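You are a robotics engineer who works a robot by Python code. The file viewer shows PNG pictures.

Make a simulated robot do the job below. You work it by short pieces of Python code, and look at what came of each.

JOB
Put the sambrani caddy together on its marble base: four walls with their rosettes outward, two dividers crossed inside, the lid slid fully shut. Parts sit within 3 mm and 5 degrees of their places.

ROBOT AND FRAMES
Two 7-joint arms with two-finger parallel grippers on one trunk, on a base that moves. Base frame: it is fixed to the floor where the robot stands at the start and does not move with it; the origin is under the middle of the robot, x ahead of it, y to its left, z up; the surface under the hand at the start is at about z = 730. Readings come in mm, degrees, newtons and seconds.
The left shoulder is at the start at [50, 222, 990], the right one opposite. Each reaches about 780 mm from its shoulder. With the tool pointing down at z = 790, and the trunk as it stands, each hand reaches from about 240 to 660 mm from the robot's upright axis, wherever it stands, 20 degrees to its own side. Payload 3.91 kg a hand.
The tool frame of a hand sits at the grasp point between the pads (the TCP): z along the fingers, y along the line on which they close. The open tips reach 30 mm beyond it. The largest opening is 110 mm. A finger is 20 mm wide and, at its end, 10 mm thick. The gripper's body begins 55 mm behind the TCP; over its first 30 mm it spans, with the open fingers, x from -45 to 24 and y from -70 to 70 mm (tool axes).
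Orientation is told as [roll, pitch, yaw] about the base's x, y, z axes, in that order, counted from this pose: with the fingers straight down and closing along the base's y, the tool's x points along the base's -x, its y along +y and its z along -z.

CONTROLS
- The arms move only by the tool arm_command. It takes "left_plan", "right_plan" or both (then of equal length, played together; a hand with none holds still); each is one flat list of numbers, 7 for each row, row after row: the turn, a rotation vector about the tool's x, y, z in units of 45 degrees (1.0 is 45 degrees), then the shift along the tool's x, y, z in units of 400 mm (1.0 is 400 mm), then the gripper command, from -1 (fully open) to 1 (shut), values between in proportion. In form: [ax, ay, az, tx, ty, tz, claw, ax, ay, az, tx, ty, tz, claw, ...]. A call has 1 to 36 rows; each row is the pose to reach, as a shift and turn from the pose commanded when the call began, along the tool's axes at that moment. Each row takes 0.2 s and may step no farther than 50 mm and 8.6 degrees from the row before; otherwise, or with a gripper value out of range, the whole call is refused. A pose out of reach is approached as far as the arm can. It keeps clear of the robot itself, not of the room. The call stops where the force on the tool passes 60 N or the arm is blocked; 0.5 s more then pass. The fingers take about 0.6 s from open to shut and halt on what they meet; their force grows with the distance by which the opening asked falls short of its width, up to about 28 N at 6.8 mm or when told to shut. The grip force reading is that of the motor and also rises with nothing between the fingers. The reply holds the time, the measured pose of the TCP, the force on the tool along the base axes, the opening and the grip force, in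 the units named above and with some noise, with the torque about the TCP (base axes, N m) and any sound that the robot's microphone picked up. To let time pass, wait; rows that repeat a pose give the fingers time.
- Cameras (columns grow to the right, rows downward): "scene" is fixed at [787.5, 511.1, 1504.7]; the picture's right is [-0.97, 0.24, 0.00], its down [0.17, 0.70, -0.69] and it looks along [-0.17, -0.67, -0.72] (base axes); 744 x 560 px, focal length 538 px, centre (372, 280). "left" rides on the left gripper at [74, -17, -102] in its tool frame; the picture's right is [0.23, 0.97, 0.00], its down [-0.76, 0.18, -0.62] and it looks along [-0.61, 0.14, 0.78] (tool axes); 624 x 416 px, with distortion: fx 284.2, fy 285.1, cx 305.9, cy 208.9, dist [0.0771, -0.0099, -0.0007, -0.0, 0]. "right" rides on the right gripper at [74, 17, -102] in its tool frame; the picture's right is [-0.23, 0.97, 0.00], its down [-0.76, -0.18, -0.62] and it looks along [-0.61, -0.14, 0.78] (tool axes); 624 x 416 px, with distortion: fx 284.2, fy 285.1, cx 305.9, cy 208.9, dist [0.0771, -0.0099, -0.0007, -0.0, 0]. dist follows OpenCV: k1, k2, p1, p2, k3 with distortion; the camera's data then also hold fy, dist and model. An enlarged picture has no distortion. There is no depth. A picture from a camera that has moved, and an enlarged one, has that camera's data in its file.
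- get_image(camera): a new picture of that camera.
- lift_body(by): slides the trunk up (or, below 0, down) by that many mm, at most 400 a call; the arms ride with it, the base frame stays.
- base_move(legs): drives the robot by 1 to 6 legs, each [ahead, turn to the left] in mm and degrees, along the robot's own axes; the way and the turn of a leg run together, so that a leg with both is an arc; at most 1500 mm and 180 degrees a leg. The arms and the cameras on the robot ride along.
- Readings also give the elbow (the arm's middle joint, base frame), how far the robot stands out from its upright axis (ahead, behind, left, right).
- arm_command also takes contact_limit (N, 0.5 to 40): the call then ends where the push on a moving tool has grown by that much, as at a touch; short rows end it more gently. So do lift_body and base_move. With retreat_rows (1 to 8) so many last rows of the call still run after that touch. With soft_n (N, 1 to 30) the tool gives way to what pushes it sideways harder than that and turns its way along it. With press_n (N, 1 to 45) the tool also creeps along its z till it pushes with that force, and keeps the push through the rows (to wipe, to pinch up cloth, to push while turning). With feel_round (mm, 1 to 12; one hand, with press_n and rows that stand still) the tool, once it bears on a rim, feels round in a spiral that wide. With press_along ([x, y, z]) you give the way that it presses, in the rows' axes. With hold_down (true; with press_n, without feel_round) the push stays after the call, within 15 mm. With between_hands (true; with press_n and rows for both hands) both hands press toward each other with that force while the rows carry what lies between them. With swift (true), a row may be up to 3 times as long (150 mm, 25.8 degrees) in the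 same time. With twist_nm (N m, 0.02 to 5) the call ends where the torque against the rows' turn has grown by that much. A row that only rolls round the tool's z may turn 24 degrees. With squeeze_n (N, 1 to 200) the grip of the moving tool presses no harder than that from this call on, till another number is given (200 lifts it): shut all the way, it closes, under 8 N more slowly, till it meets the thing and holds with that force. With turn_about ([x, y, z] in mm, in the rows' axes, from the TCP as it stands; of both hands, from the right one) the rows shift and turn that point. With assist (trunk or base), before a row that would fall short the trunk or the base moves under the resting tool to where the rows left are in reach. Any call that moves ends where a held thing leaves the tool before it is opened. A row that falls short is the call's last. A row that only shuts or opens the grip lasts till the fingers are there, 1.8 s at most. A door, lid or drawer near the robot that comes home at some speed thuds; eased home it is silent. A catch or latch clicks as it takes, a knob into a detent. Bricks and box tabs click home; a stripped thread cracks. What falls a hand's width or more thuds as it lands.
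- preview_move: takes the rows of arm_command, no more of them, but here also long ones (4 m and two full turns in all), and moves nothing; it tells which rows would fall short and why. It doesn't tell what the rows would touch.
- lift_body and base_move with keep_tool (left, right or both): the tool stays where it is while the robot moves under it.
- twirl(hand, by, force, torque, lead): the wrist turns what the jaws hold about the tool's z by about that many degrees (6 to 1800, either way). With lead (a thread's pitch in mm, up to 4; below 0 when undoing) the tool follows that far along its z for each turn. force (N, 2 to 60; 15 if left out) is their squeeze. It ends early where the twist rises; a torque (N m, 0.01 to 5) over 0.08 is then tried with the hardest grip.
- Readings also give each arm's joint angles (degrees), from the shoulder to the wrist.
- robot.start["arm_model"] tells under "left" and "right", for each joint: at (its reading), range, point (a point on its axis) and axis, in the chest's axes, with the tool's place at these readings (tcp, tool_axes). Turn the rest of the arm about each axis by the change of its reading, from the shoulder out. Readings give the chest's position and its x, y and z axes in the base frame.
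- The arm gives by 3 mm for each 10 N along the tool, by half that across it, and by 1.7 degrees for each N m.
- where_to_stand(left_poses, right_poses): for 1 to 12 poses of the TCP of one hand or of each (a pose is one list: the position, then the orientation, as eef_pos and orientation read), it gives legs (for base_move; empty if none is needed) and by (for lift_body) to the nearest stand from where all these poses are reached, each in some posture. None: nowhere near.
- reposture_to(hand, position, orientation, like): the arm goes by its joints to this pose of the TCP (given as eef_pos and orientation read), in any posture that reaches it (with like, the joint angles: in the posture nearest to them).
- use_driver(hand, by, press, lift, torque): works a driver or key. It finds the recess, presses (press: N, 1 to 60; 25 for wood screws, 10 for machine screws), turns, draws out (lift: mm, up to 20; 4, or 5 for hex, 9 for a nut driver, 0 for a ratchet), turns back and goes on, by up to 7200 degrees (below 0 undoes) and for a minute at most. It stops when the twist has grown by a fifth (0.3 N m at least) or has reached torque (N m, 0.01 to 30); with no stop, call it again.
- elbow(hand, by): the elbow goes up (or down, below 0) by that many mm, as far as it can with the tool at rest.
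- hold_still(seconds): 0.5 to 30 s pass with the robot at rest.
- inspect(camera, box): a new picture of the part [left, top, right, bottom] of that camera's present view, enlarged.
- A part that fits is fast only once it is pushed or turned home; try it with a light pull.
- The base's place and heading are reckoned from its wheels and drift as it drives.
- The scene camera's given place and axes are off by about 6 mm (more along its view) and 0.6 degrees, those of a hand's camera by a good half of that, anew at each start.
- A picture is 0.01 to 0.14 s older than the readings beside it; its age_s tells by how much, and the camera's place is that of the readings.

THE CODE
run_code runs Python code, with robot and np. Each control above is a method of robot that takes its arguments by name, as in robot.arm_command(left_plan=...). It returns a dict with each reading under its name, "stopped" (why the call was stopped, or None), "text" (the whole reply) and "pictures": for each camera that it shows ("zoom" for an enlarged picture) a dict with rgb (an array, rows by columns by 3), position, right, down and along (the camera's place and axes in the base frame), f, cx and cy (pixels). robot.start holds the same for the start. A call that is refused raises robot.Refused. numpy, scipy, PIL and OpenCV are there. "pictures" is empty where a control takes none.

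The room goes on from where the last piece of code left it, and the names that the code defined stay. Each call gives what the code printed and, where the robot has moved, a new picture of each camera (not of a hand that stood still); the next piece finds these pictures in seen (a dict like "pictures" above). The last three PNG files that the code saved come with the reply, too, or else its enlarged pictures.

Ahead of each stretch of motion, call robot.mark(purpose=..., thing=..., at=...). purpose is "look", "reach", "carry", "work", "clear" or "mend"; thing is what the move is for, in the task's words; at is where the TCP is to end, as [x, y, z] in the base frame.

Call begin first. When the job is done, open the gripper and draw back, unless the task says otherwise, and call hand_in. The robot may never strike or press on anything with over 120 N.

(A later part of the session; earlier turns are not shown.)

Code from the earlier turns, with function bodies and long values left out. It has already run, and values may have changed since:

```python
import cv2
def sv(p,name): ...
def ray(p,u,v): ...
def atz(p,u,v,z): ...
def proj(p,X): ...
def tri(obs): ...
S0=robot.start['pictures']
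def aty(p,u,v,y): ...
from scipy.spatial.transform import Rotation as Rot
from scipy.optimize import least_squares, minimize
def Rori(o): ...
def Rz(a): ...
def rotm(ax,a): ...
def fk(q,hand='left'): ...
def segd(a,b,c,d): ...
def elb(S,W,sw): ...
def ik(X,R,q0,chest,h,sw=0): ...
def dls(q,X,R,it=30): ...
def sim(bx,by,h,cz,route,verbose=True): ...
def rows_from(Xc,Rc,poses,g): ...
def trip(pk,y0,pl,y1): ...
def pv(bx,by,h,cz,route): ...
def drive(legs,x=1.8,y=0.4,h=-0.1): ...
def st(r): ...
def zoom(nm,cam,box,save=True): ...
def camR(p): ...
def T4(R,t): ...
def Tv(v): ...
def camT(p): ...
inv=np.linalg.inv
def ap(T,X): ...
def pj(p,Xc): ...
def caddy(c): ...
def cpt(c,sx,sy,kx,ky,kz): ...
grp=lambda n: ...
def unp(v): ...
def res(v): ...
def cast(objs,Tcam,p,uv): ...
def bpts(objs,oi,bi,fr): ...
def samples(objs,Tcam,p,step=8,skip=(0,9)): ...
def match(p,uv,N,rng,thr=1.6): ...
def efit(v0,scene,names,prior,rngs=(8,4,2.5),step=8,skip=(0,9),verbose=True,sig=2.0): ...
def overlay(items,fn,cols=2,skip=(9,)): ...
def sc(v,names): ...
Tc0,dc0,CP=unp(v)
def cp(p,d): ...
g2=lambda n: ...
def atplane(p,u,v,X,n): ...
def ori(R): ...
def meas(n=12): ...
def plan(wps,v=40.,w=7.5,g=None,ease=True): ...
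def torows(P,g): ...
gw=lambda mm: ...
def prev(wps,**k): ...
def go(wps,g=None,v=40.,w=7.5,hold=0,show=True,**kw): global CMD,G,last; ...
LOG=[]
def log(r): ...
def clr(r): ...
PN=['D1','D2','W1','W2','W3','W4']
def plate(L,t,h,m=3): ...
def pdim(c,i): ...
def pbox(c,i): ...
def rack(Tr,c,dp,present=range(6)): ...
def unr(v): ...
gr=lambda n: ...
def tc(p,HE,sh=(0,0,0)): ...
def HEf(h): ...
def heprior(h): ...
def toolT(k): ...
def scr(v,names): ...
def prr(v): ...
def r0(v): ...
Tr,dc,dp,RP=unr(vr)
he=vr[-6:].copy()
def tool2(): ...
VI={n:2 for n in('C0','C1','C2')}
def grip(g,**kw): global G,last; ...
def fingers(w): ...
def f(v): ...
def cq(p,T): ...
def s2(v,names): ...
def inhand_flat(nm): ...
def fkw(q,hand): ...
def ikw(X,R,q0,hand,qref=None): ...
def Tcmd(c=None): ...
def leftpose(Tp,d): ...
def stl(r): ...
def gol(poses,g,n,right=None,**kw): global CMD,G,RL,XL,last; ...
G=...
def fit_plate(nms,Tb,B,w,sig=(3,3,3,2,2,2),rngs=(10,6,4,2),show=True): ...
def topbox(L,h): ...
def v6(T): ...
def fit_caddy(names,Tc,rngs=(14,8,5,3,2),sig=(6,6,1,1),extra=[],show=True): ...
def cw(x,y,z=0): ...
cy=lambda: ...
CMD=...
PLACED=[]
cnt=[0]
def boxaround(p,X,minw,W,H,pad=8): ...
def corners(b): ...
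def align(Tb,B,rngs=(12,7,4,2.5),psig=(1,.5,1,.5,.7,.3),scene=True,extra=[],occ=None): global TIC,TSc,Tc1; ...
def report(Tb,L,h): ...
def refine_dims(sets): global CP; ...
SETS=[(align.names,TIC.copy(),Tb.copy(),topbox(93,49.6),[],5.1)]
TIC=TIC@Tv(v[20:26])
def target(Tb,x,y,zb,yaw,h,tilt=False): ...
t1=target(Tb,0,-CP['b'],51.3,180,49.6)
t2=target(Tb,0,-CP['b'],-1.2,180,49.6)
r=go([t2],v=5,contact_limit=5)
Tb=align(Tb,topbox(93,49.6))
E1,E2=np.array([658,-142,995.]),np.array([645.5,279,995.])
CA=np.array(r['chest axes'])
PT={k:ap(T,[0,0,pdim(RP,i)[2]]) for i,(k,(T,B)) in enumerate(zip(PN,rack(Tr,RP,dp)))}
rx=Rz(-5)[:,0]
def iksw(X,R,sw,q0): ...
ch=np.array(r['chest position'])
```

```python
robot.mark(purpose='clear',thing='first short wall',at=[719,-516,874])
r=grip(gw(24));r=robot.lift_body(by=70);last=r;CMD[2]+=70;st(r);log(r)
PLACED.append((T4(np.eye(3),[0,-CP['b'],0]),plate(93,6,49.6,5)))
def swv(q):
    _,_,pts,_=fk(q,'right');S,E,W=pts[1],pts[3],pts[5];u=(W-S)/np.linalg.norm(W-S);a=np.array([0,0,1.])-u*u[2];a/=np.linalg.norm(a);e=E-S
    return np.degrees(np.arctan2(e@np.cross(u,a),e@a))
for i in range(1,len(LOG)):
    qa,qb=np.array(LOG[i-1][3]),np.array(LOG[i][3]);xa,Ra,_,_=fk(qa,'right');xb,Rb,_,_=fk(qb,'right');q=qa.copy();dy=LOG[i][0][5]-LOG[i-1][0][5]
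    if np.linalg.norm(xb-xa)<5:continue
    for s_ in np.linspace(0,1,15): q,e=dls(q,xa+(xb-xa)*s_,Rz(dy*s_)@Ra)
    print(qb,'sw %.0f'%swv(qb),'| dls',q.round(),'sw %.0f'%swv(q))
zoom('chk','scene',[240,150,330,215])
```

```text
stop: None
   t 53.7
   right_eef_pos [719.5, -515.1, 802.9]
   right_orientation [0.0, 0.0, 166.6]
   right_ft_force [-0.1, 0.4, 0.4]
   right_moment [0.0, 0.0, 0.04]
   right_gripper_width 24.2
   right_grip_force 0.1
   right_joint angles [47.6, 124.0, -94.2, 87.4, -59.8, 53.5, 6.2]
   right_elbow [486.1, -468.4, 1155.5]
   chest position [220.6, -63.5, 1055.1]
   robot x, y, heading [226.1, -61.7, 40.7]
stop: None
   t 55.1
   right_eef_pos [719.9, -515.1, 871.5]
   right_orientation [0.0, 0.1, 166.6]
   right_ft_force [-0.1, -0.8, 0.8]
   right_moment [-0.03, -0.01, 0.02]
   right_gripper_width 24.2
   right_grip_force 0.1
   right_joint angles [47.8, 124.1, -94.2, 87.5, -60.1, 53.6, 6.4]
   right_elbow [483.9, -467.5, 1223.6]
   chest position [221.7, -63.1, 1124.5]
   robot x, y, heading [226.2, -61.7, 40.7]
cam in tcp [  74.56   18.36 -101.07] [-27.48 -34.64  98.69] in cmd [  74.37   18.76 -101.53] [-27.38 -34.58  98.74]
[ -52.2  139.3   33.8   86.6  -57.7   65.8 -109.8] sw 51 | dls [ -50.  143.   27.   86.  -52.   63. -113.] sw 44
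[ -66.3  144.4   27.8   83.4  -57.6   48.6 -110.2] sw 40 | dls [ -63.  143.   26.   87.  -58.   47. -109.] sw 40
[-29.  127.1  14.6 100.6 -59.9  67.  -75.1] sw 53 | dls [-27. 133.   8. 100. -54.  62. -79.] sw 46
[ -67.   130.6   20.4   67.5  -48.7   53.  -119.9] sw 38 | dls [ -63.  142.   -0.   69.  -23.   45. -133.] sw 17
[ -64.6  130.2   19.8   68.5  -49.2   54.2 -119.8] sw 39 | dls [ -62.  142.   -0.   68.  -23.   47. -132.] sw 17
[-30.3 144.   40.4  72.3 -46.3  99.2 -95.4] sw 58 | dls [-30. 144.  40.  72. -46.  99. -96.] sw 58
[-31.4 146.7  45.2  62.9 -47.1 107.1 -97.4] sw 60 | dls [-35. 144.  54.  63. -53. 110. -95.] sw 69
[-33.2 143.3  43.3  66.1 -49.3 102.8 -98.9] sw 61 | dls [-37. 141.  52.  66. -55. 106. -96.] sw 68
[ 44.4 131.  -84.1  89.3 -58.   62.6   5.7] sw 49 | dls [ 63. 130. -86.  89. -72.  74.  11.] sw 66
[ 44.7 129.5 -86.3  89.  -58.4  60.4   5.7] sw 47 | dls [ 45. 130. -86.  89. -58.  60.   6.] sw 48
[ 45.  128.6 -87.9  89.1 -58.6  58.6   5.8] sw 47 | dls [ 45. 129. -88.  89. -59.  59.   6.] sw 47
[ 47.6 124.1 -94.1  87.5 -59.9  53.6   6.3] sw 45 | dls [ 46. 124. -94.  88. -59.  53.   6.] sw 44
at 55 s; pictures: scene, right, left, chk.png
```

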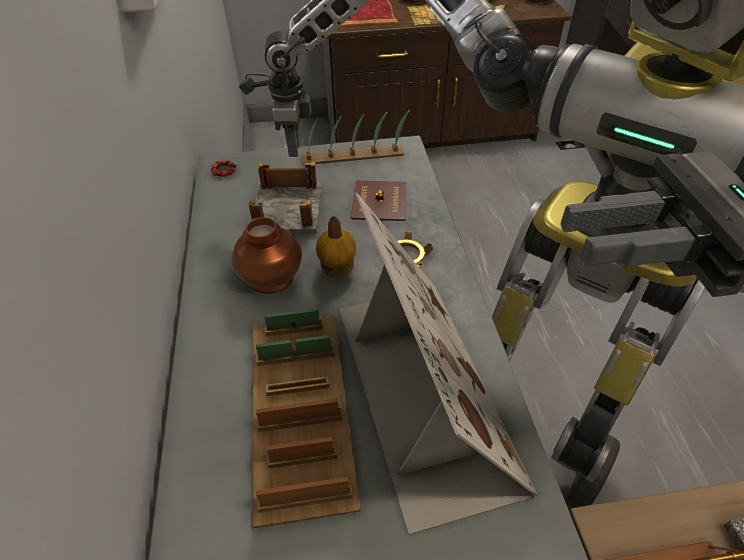

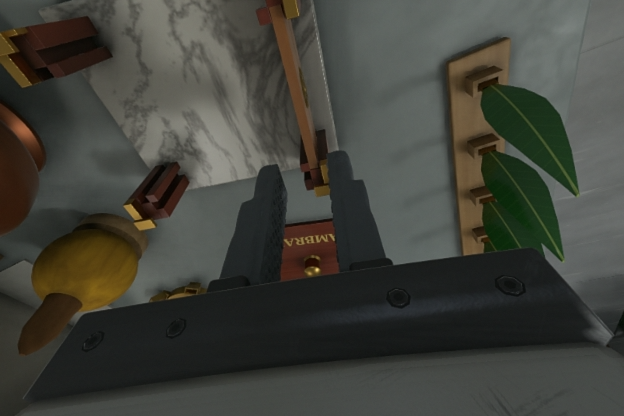

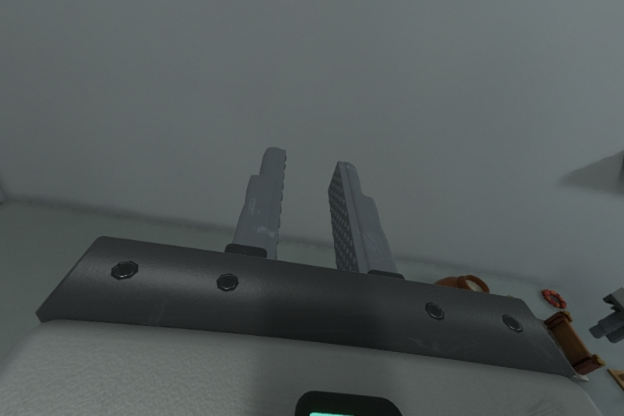

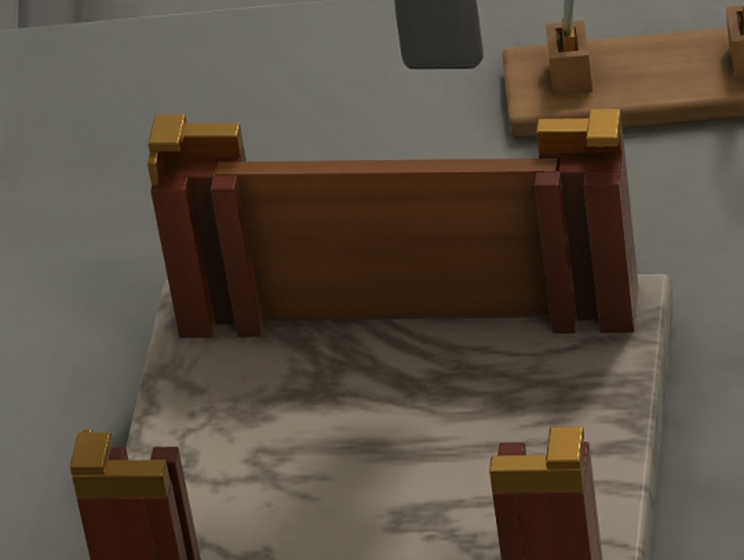

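```python
CMD[:3]=toolT(-1)[:3,3]
g2_=PT['W2']+rx*23+[0,0,6];print(g2_)
for zz,xx in [(912,760),(912,800),(912,850),(930,800)]:
    wp=[[740,-450,900,0,0,168],[xx,-330,zz,0,0,170],[xx+10,-180,zz,0,0,172],[g2_[0],g2_[1],880,0,0,175],[*g2_,0,0,175]]
    print(zz,xx,prev(wp))
```

```text
[828.11  81.73 794.42]
912 760 every row is in reach
912 800 every row is in reach
912 850 every row is in reach
930 800 every row is in reach
at 55 s; pictures: scene
```

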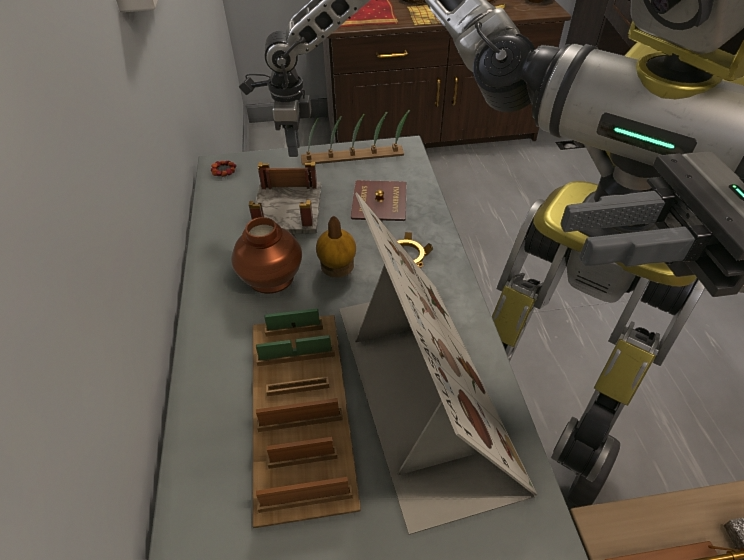

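```python
robot.mark(purpose='reach',thing='first long wall',at=[float(x) for x in g2_])
r=go([[740,-450,900,0,0,168],[780,-330,915,0,0,170],[805,-180,915,0,0,172],[g2_[0],g2_[1],885,0,0,175]],g=gw(26));log(r);clr(r);print(swv(r['right_joint angles']))
present=[0,1,3,4,5]
def rackplates():
    o=[]
    for i,(T,B) in enumerate(rack(Tr,RP,dp)[:6]):
        if i in present: B=B.copy();B[:,4]=np.maximum(B[:,4],17.5);o.append((T,B))
    return o
def see_rack(i,boxes=([200,0,420,147],[60,0,300,160],[320,0,560,160]),rngs=(16,10,6,3,2)):
    """tool pose relative to the rack, from the panels' edges"""
    cnt[0]+=1;names=[]
    for k,b in enumerate(boxes): n='k%d_%d'%(cnt[0],k);zoom(n,'right',b,False);names.append(n);VI[n]=len(LOG)-1
    Tt=toolT(-1);F=fingers(last['right_gripper_width'])
    def s(v,nn):
        T=Tt@Tv(v[:6]);d=dp.copy();d[:,:3]+=v[6:].reshape(6,3);o=rack(Tr,RP,d,present)+[(T,F)];return [(o,T@HEf(he)) for n in nn]
    v=efit(np.zeros(24),s,names,lambda v:v/np.r_[3,3,3,.15,.15,.4,.5,.3,1,np.tile([.1,.1,.15],5)],rngs=rngs,step=8,skip=(4,9))
    overlay(list(zip(names,s(v,names))),'ov.png',skip=(4,9));T=Tt@Tv(v[:6]);print('dv',v[:6])
    Tp=s(v,names)[0][0][present.index(i)][0]@Tv([0,0,pdim(RP,i)[2],0,0,0]);print('panel top in tool',ap(inv(T)@Tp,[0,0,0]),'tool',T[:3,3],ori(T[:3,:3]))
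    return T,Tp
Tt,Tp=see_rack(3)
```

```text
stop: None
   t 59.0
   right_eef_pos [829.4, 82.6, 885.1]
   right_orientation [0.1, 0.2, 174.9]
   right_ft_force [-0.1, -0.5, -0.3]
   right_moment [0.01, 0.02, -0.01]
   right_gripper_width 27.0
   right_grip_force 0.2
   right_joint angles [64.7, 33.6, -51.3, 66.0, -119.6, 101.8, 67.7]
   right_elbow [682.2, -162.0, 1022.4]
   chest position [221.6, -63.1, 1124.1]
   robot x, y, heading [226.1, -61.7, 40.7]
   cmd [828.11  81.73 885.     0.     0.   175.  ] 17
cam in tcp [  75.17   18.4  -101.61] [-27.51 -34.51  98.69] in cmd [  75.99   17.37 -102.  ] [-27.38 -34.32  98.86]
easel clearance (axis): upper 42 fore 43
120.94235755023422
{'k5_0': (110, 113, 0.09), 'k5_1': (124, 124, 0.06), 'k5_2': (147, 154, 0.49)}
dv [-0.29 -1.   -0.44  0.01 -0.    0.11]
panel top in tool [-24.85   1.06  96.83] tool [829.71  82.79 885.33] [  0.12   0.2  174.8 ]
at 59 s; pictures: scene, right, left, ov.png
```

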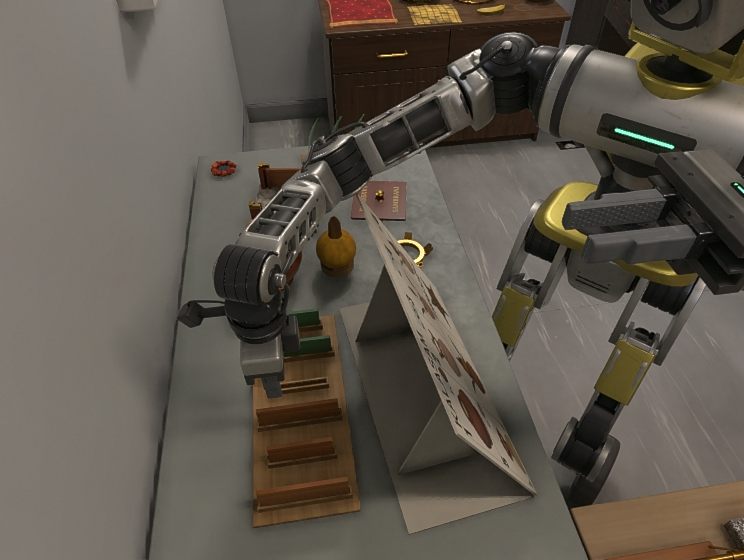

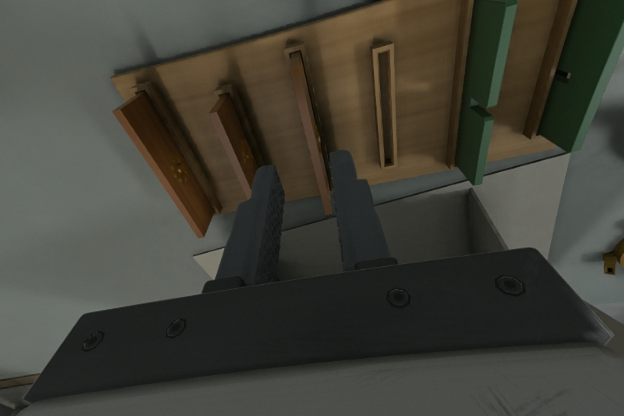

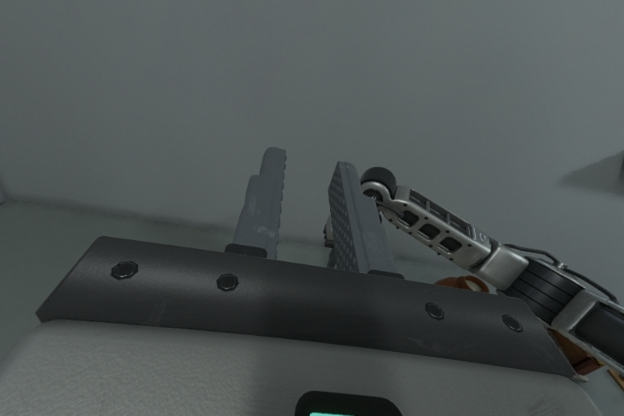

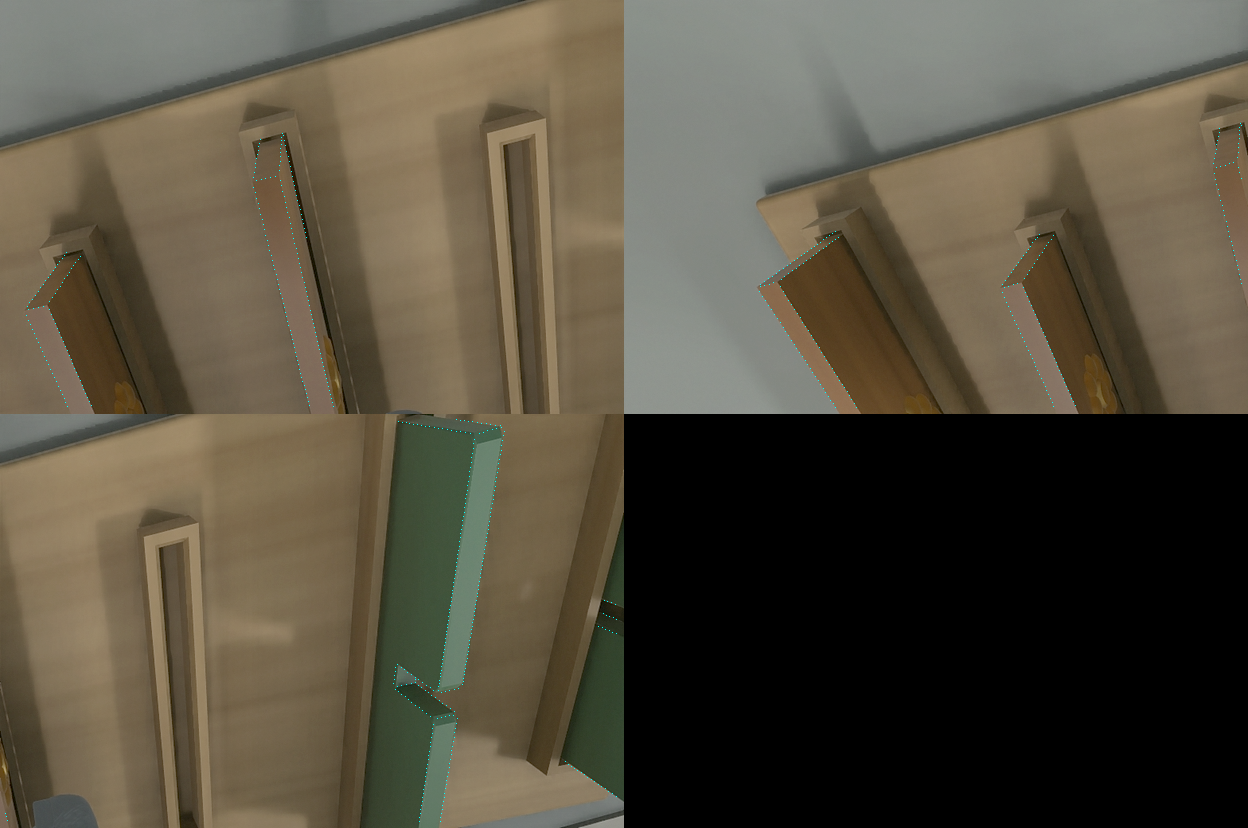

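```python
def easel_check():
    a=cv2.cvtColor(S0['scene']['rgb'],cv2.COLOR_RGB2GRAY);b=cv2.cvtColor(robot.get_image(camera='scene')['pictures']['scene']['rgb'],cv2.COLOR_RGB2GRAY)
    P=np.array([[357,200],[384,252],[457,432],[534,494],[408,532],[341,308],[358,342],[400,473]],np.float32)
    Q,s_,e=cv2.calcOpticalFlowPyrLK(a,b,P,None,winSize=(17,17),maxLevel=0);print('easel shift px',(Q-P).round(1).tolist())
zoom('el','scene',[310,130,410,230])
r=robot.elbow(hand='right',by=185);last=r;st(r);log(r);clr(r);print(swv(r['right_joint angles']))
easel_check()
```

```text
stop: None
   t 61.6
   right_eef_pos [829.5, 82.5, 885.4]
   right_orientation [0.0, 0.2, 174.8]
   right_ft_force [-0.2, 0.1, -0.1]
   right_moment [0.0, -0.02, 0.0]
   right_gripper_width 27.0
   right_grip_force 0.1
   right_joint angles [110.9, 27.3, -145.8, 66.1, -49.6, 60.4, 63.8]
   right_elbow [683.9, -128.7, 1207.0]
   chest position [221.8, -64.0, 1125.6]
   robot x, y, heading [226.1, -61.7, 40.7]
cam in tcp [  74.37   17.76 -102.04] [-27.47 -34.57  98.71] in cmd [  75.27   17.13 -102.7 ] [-27.25 -34.49  98.93]
easel clearance (axis): upper 196 fore 176
41.535080035350845
easel shift px [[-0.0, 0.0], [0.5, 0.5], [0.0, 0.0], [0.20000000298023224, -0.0], [-0.0, 0.0], [0.20000000298023224, 0.10000000149011612], [-0.10000000149011612, 0.10000000149011612], [-0.10000000149011612, 0.10000000149011612]]
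at 62 s; pictures: scene, left, el.png
```

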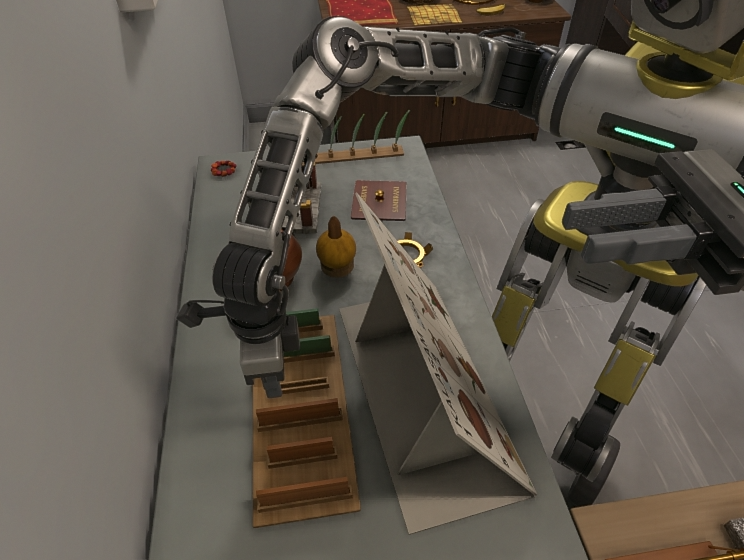

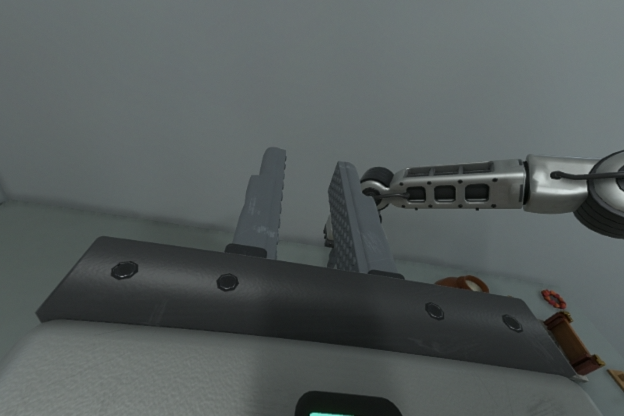

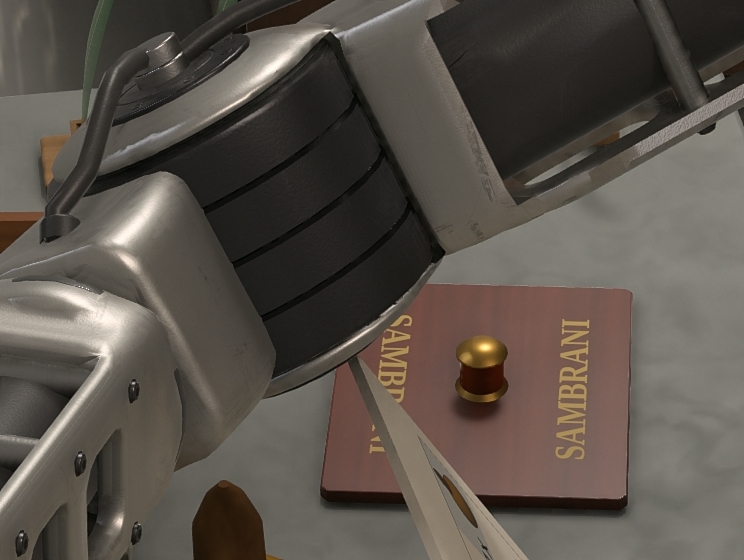

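```python
def cmd_for(Tnow,Tn):
    C=Tcmd()@inv(Tnow)@Tn;o=ori(C[:3,:3]);o[2]+=360*round((CMD[5]-o[2])/360);return np.r_[C[:3,3],o]
def aim(Tnow,X,o):
    """shift the command by what the tool still lacks; o is the commanded orientation"""
    return np.r_[CMD[:3]+np.array(X)-Tnow[:3,3],o]
Tt,Tp=see_rack(3)
tg=aim(Tt,ap(Tp,[23,0,-12])+[0,0,18],[0,0,175.1]);print(tg)
r=go([tg],g=gw(18),v=30);log(r);clr(r);print(swv(r['right_joint angles']))
Tt,Tp=see_rack(3,boxes=([200,40,420,187],[30,0,330,200],[380,0,624,200]))
```

```text
{'k6_0': (113, 115, 0.1), 'k6_1': (124, 124, 0.06), 'k6_2': (149, 153, 0.52)}
dv [ 0.07 -0.5  -0.13 -0.03 -0.02  0.04]
panel top in tool [-24.91   1.03  97.05] tool [829.77  82.58 885.55] [  0.04   0.18 174.76]
[826.43  80.9  793.87   0.     0.   175.1 ]
stop: None
   t 63.1
   right_eef_pos [827.9, 82.8, 794.5]
   right_orientation [0.0, 0.2, 174.8]
   right_ft_force [0.0, -0.8, 0.5]
   right_moment [0.01, 0.01, 0.03]
   right_gripper_width 18.3
   right_grip_force 0.1
   right_joint angles [94.2, 29.2, -132.9, 59.7, -63.2, 57.8, 66.9]
   right_elbow [692.2, -131.4, 1130.8]
   chest position [220.6, -63.2, 1124.3]
   robot x, y, heading [226.1, -61.7, 40.7]
   cmd [826.43  80.9  793.87   0.     0.   175.1 ] 5
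cam in tcp [  75.1    15.89 -101.34] [-27.44 -34.48  98.78] in cmd [  75.97   14.27 -102.23] [-27.2  -34.44  99.09]
easel clearance (axis): upper 134 fore 118
51.45983510642118
{'k7_0': (60, 60, 0.12), 'k7_1': (106, 106, 0.06), 'k7_2': (96, 109, 0.27)}
dv [-0.39  0.41 -1.07  0.03 -0.01  0.02]
panel top in tool [-22.96   1.21   6.67] tool [828.13  82.88 795.18] [  0.01   0.23 174.76]
at 63 s; pictures: scene, right, left, ov.png
```

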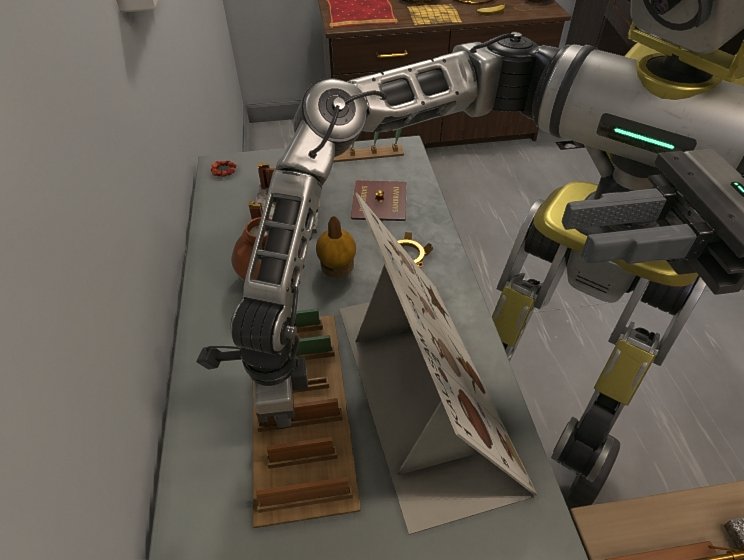

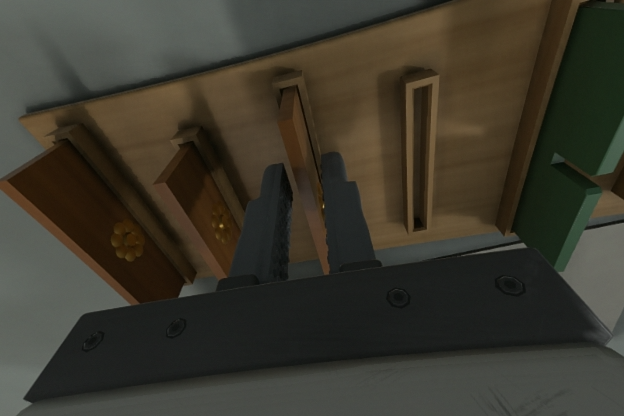

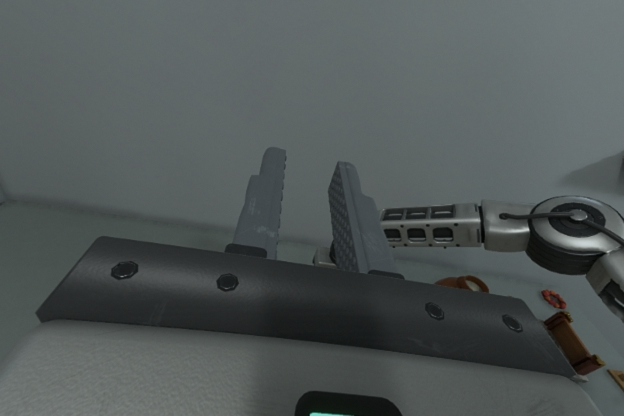

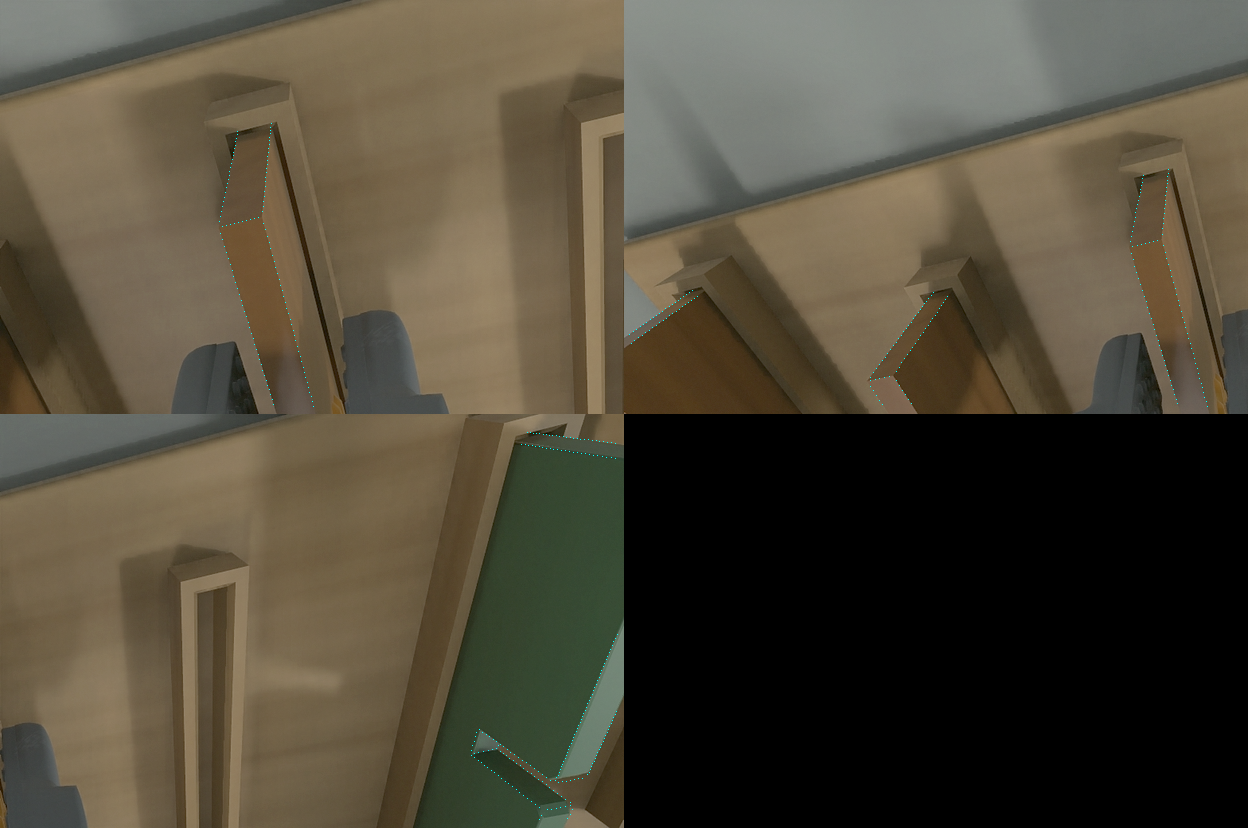

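```python
def grip_shift(dy,sq=18):
    global CMD,G,last
    r=robot.arm_command(right_plan=[0,0,0,0,dy/400,0,G,0,0,0,0,dy/400,0,1],squeeze_n=sq);CMD[:3]+=Rori(CMD[3:])[:,1]*dy;G=1;last=r
    print('grip',r['right_gripper_width'],r['right_grip_force'],r['right_ft_force']);return r
def carry(wps,lift=(4,11,21,36),**kw):
    global CMD,last
    c0=CMD.copy();P0=np.array([c0+[0,0,z,0,0,0] for z in lift]);CMD=P0[-1].copy();P=np.r_[P0,plan(wps,**kw)];CMD=c0
    rows=torows(P,G);t=robot.preview_move(right_plan=rows)['text']
    if 'every row' not in t: raise RuntimeError(t)
    r=robot.arm_command(right_plan=rows);last=r
    if r['stopped']:
        o=np.array(r['right_orientation']);o[2]+=360*round((P[len(P)//2,5]-o[2])/360);CMD=np.r_[r['right_eef_pos'],o]
    else: CMD=P[-1].copy()
    st(r);log(r);clr(r);print('swivel',swv(r['right_joint angles']));return r
Tc1=T4(Rz(-13.27),[756.4,-457,746])
p=cw(CP['a'],23);wp=[[824,50,900,0,0,178],[812,-130,945,0,0,205],[812,-300,945,0,0,240],[p[0],p[1]+8,905,0,0,256.7],[p[0],p[1],868,0,0,256.7]]
print(prev([CMD+[0,0,36,0,0,0]]+wp+[[p[0],p[1],800,0,0,256.7]]))
r=grip_shift(0.9)
if 4<r['right_gripper_width']<6 and r['right_grip_force']>12:
    robot.mark(purpose='carry',thing='first long wall',at=[p[0],p[1],802])
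    r=carry(wp);present.remove(3)
    if not r['stopped']:
        Tb=align(Tv([-23,0.25,6.9,0.2,0,0]),topbox(123,49.6),extra=[[230,70,380,170]]);report(Tb,123,49.6)
```

```text
every row is in reach
grip 5.0 19.5 [0.0, 1.0, 1.1]
stop: None
   t 68.7
   right_eef_pos [811.6, -447.0, 870.4]
   right_orientation [0.1, 0.0, -103.3]
   right_ft_force [0.5, -0.1, 0.2]
   right_moment [0.03, 0.01, -0.02]
   right_gripper_width 5.0
   right_grip_force 16.6
   right_joint angles [122.7, 113.6, -117.2, 77.8, -103.0, 90.3, -69.1]
   right_elbow [523.2, -467.1, 1061.8]
   chest position [220.7, -63.1, 1124.8]
   robot x, y, heading [226.1, -61.7, 40.7]
cam in tcp [ 74.42  18.96 -99.37] [-27.46 -34.42  98.7 ] in cmd [  73.82   19.37 -101.8 ] [-27.53 -34.34  98.73]
easel clearance (axis): upper 281 fore 320
swivel 100.28802277177729
{'a8_p-1-1': (295, 310, 0.46), 'a8_p-11': (477, 482, 0.69), 'a8_p11': (409, 412, 0.58), 'a8_w0': (274, 282, 0.34), 'a8_w1': (210, 211, 0.16), 'a8_s': (619, 630, 0.24)}
dv [-0.33 -0.49  0.19  0.18 -0.06  0.04  0.25 -0.05 -0.6   0.02 -0.62 -0.03 -0.08  0.14 -0.24 -0.    0.01  0.  ]
tool in caddy [ 52.04  22.35 122.83] [ -0.03  -0.02 -90.04] 
part in tool [-22.75   0.2    6.3    0.22  -0.62  -0.03] 
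caddy in world [ 757.37 -456.81  746.01    0.04   -0.19  -13.23]
part: bottom ends [52.02 60.55 66.26] [ 51.99 -62.44  67.61] mid [52.01 -0.95 66.93] top [ 52.22  -0.4  116.53] ori [ -0.25  -0.63 -90.01]
at 69 s; pictures: scene, right, left
```

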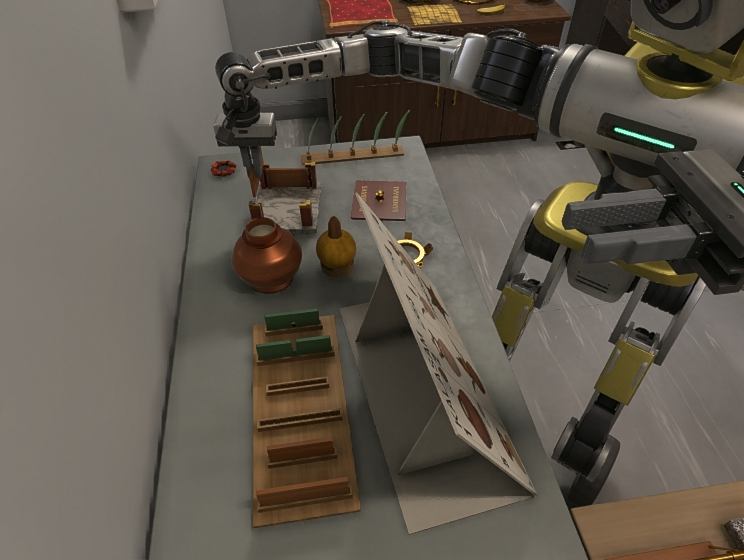

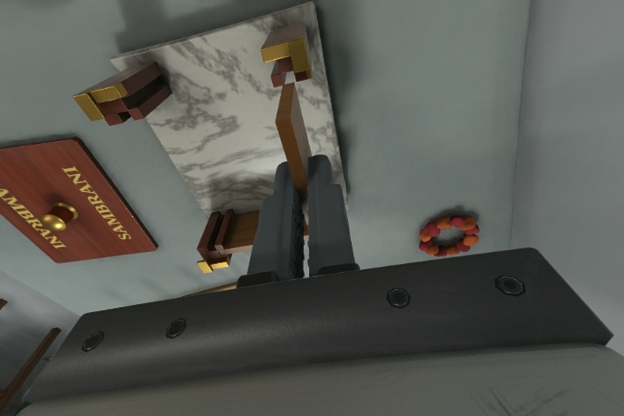

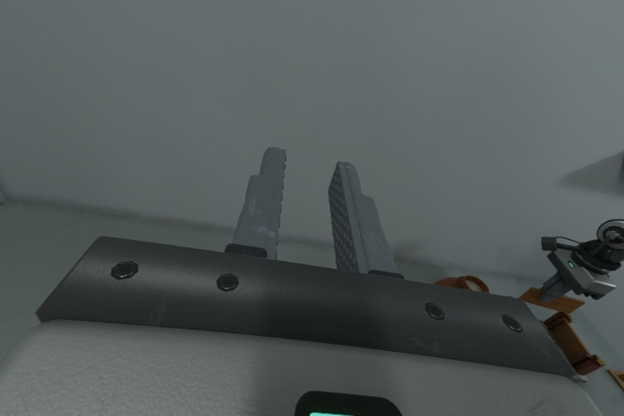

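View /workdir/runs/start0/ov.png

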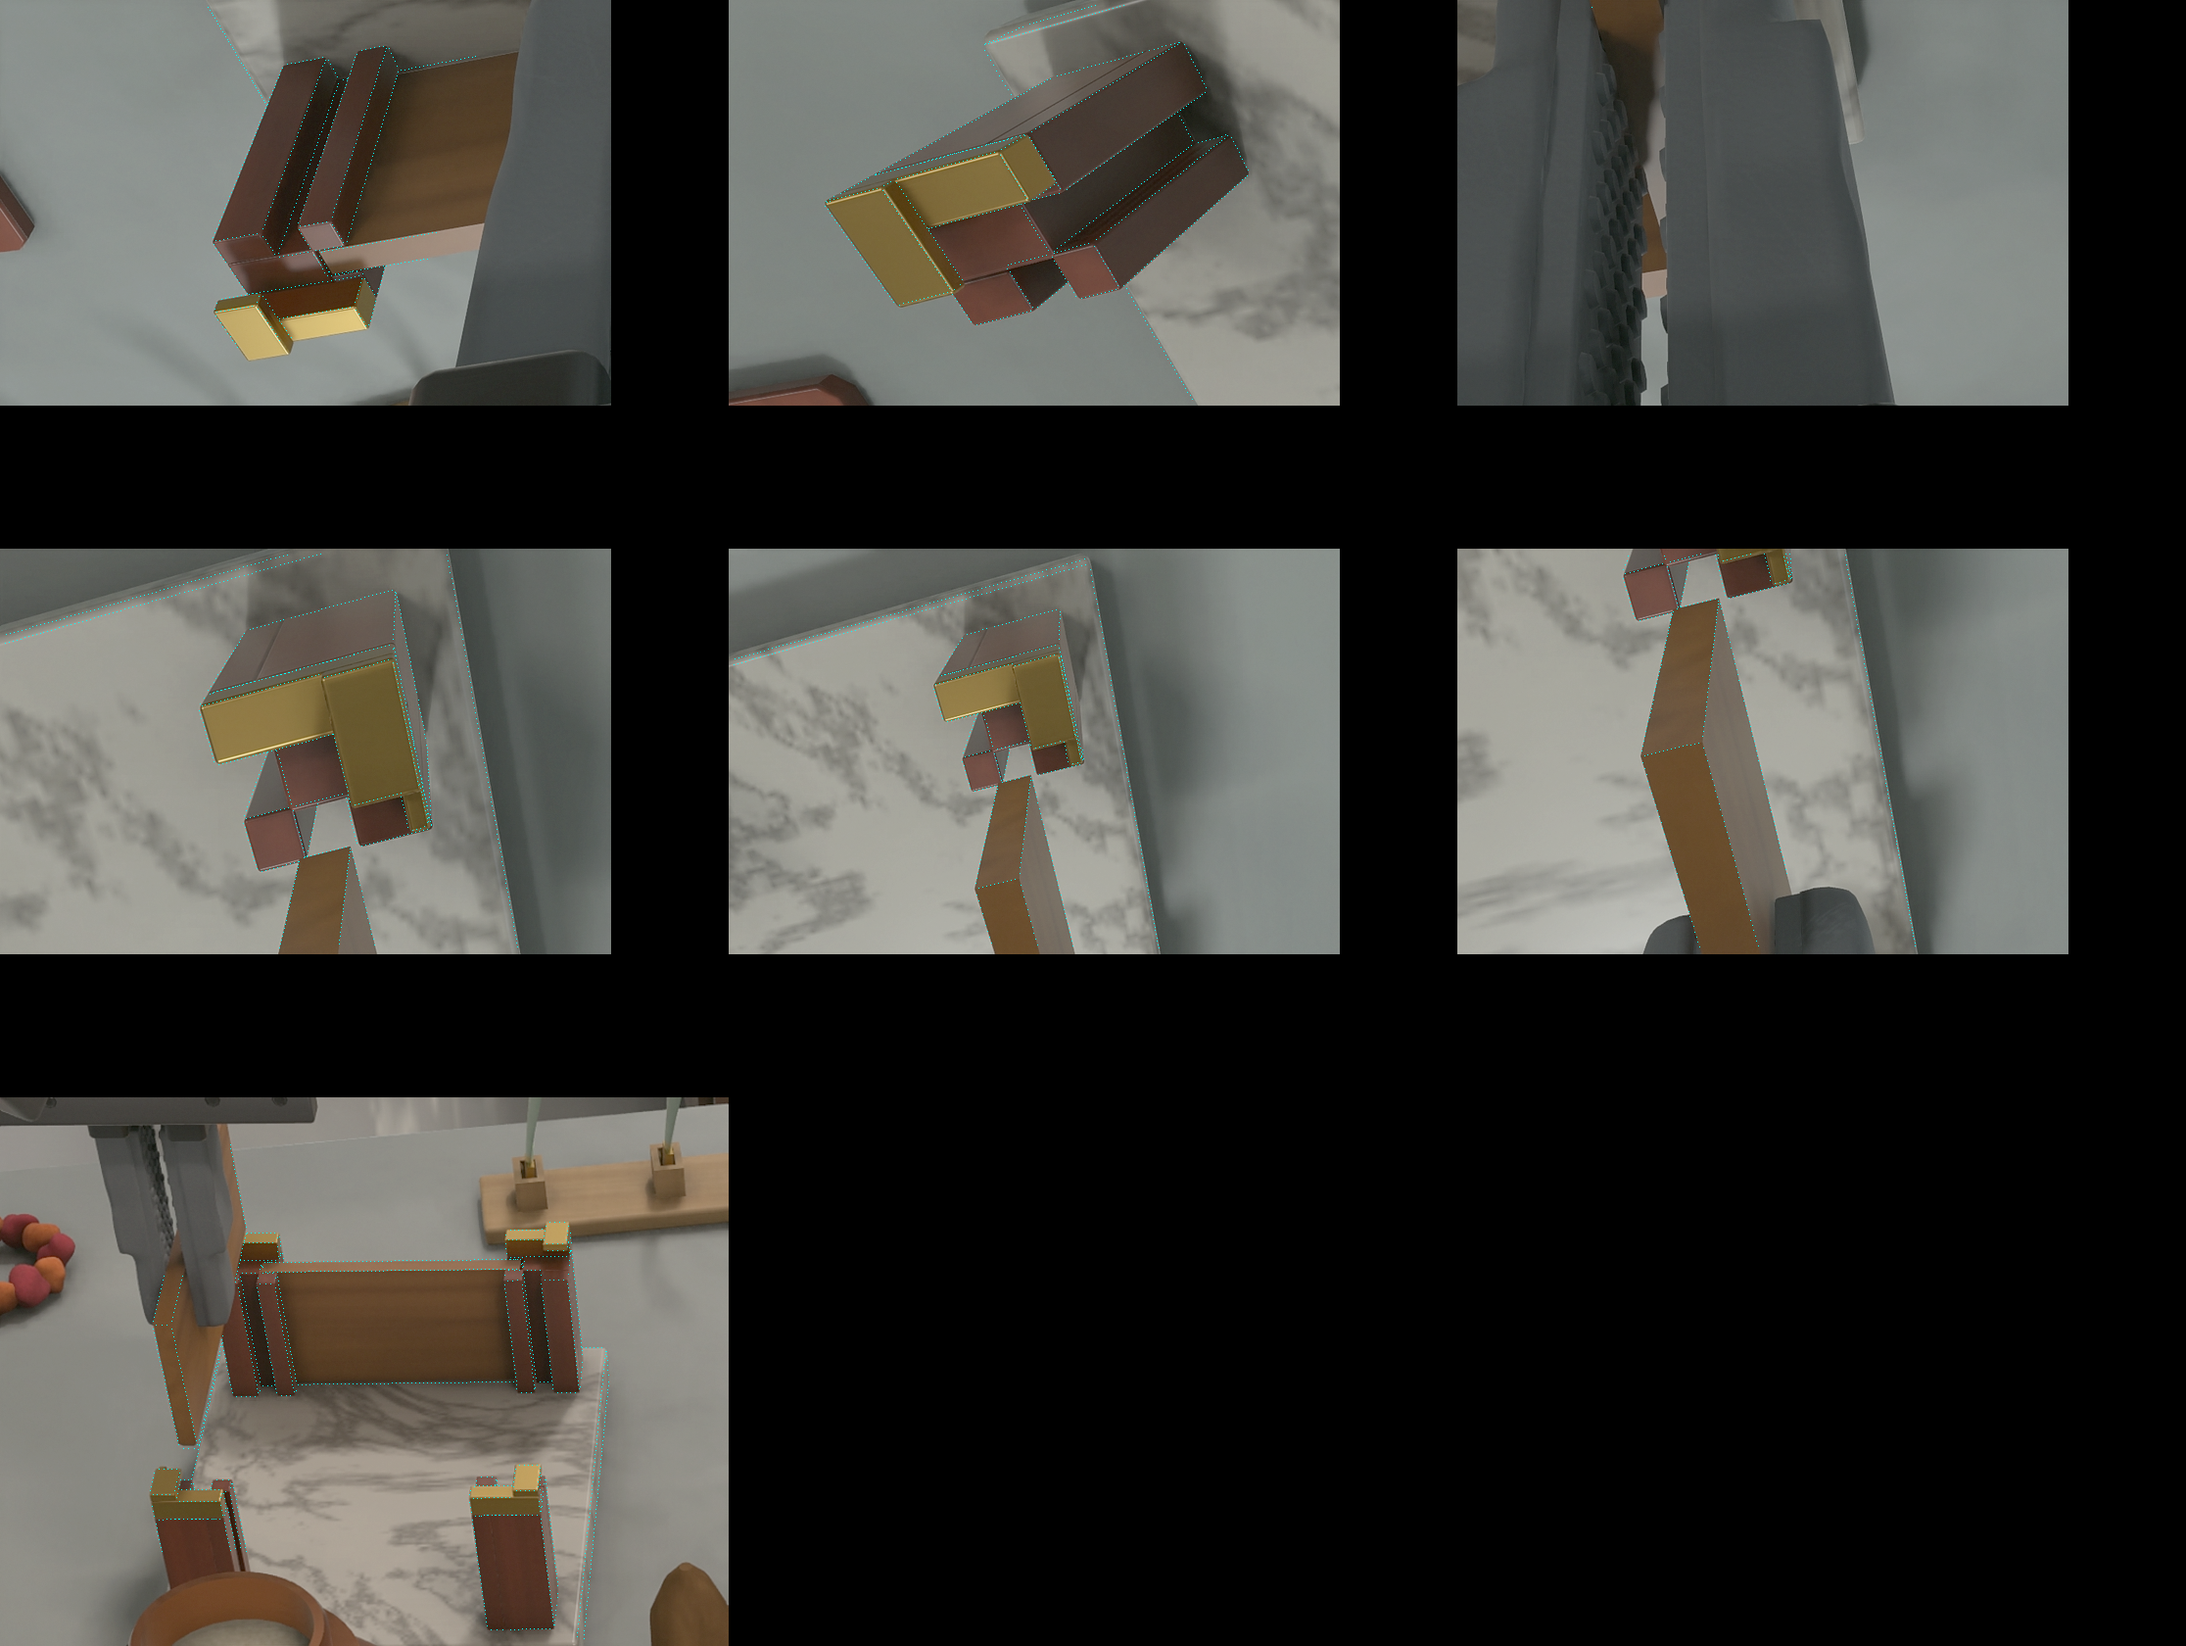

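```python
SETS.append((align.names,TIC.copy(),Tb.copy(),topbox(123,49.6),list(PLACED),5.1))
zoom('lid2','right',[0,125,225,275],False);VI['lid2']=len(LOG)-1;TIC_lid2=TIC.copy()
zoom('lv','left',[520,275,624,345])
CPo=dict(CP)
v=refine_dims([SETS[0],SETS[2]])
```

```text
{'a1_p-1-1': (169, 170, 0.11), 'a1_p-11': (408, 425, 0.51), 'a1_p1-1': (287, 292, 0.28), 'a1_p11': (470, 479, 0.56), 'a1_w0': (237, 241, 0.11), 'a1_s': (706, 715, 0.33), 'a8_p-1-1': (290, 307, 0.49), 'a8_p-11': (480, 486, 0.35), 'a8_p1-1': (1, 1, 0.06), 'a8_p11': (417, 422, 0.47), 'a8_w0': (279, 285, 0.25), 'a8_w1': (211, 212, 0.12), 'a8_s': (612, 632, 0.28)}
{'a': 50.86, 'b': 65.76, 'g': 6.86, 'pi': 6.37, 'ox': 9.41, 'oy': 7.5, 'H': 49.51, 'ry': 1.34, 'hr': 7.29, 'lx': 8.11, 'ly': 13.43, 'tl': 2.96, 'sx': 2.29, 'sy': 2.28, 'mx': 71.95, 'my': 83.25, 'mt': 14.24} [-0.28  0.3  -0.22  0.01  0.02  0.    0.12  0.11 -0.28 -0.01  0.01 -0.02 -0.01 -0.02  0.15 -0.01  0.   -0.    0.1  -0.02  0.01  0.01 -0.05 -0.    0.09  0.05 -0.3   0.02
 -0.04 -0.01]
at 69 s; pictures: lv.png
```

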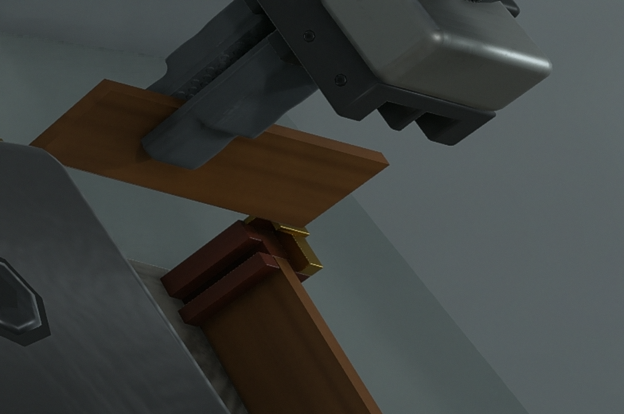

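```python
BL=topbox(123,49.6);EX=[[230,70,380,170]]
TIC=SETS[2][1]@Tv(v[32:38]);Tb=Tb@Tv(v[38:44])
tg=target(Tb,CP['a'],0,53,-90,49.6,tilt=True)
r=go([tg],v=15,hold=1);log(r)
Tb=align(Tb,BL,extra=EX);report(Tb,123,49.6)
```

```text
step [ -1.34   0.47 -13.96   0.28   0.73   0.01]
stop: None
   t 69.6
   right_eef_pos [810.3, -446.1, 855.2]
   right_orientation [0.2, 0.5, -103.2]
   right_ft_force [0.0, 0.1, -0.5]
   right_moment [0.0, 0.0, 0.0]
   right_gripper_width 5.0
   right_grip_force 15.9
   right_joint angles [122.6, 113.8, -119.7, 77.3, -101.9, 87.5, -69.1]
   right_elbow [524.4, -464.5, 1058.0]
   chest position [220.7, -63.1, 1124.8]
   robot x, y, heading [226.1, -61.7, 40.7]
   cmd [ 809.82 -445.82  854.04    0.28    0.73  256.71] 4
cam in tcp [  75.48   18.81 -101.88] [-27.33 -34.56  98.92] in cmd [  75.76   19.36 -102.71] [-27.5  -34.75  98.77]
{'a9_p-1-1': (211, 221, 0.49), 'a9_p-11': (487, 493, 0.34), 'a9_p11': (411, 413, 0.45), 'a9_w0': (280, 283, 0.33), 'a9_w1': (245, 250, 0.22), 'a9_s': (628, 634, 0.32)}
dv [-0.52 -0.17  0.39  0.27 -0.11  0.07 -0.05 -0.03  0.14 -0.02  0.02  0.01 -0.24  0.32 -0.08  0.01  0.01  0.  ]
tool in caddy [ 50.58  23.33 108.68] [ -0.07   0.44 -90.1 ] 
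part in tool [-22.7    0.22   6.14   0.22  -0.64  -0.02] 
caddy in world [ 757.26 -456.51  746.11    0.08   -0.29  -13.21]
part: bottom ends [50.59 61.99 52.55] [ 50.42 -61.01  52.99] mid [50.51  0.49 52.77] top [ 50.75   0.67 102.37] ori [ -0.29  -0.21 -90.08]
at 70 s; pictures: scene, right, left
```

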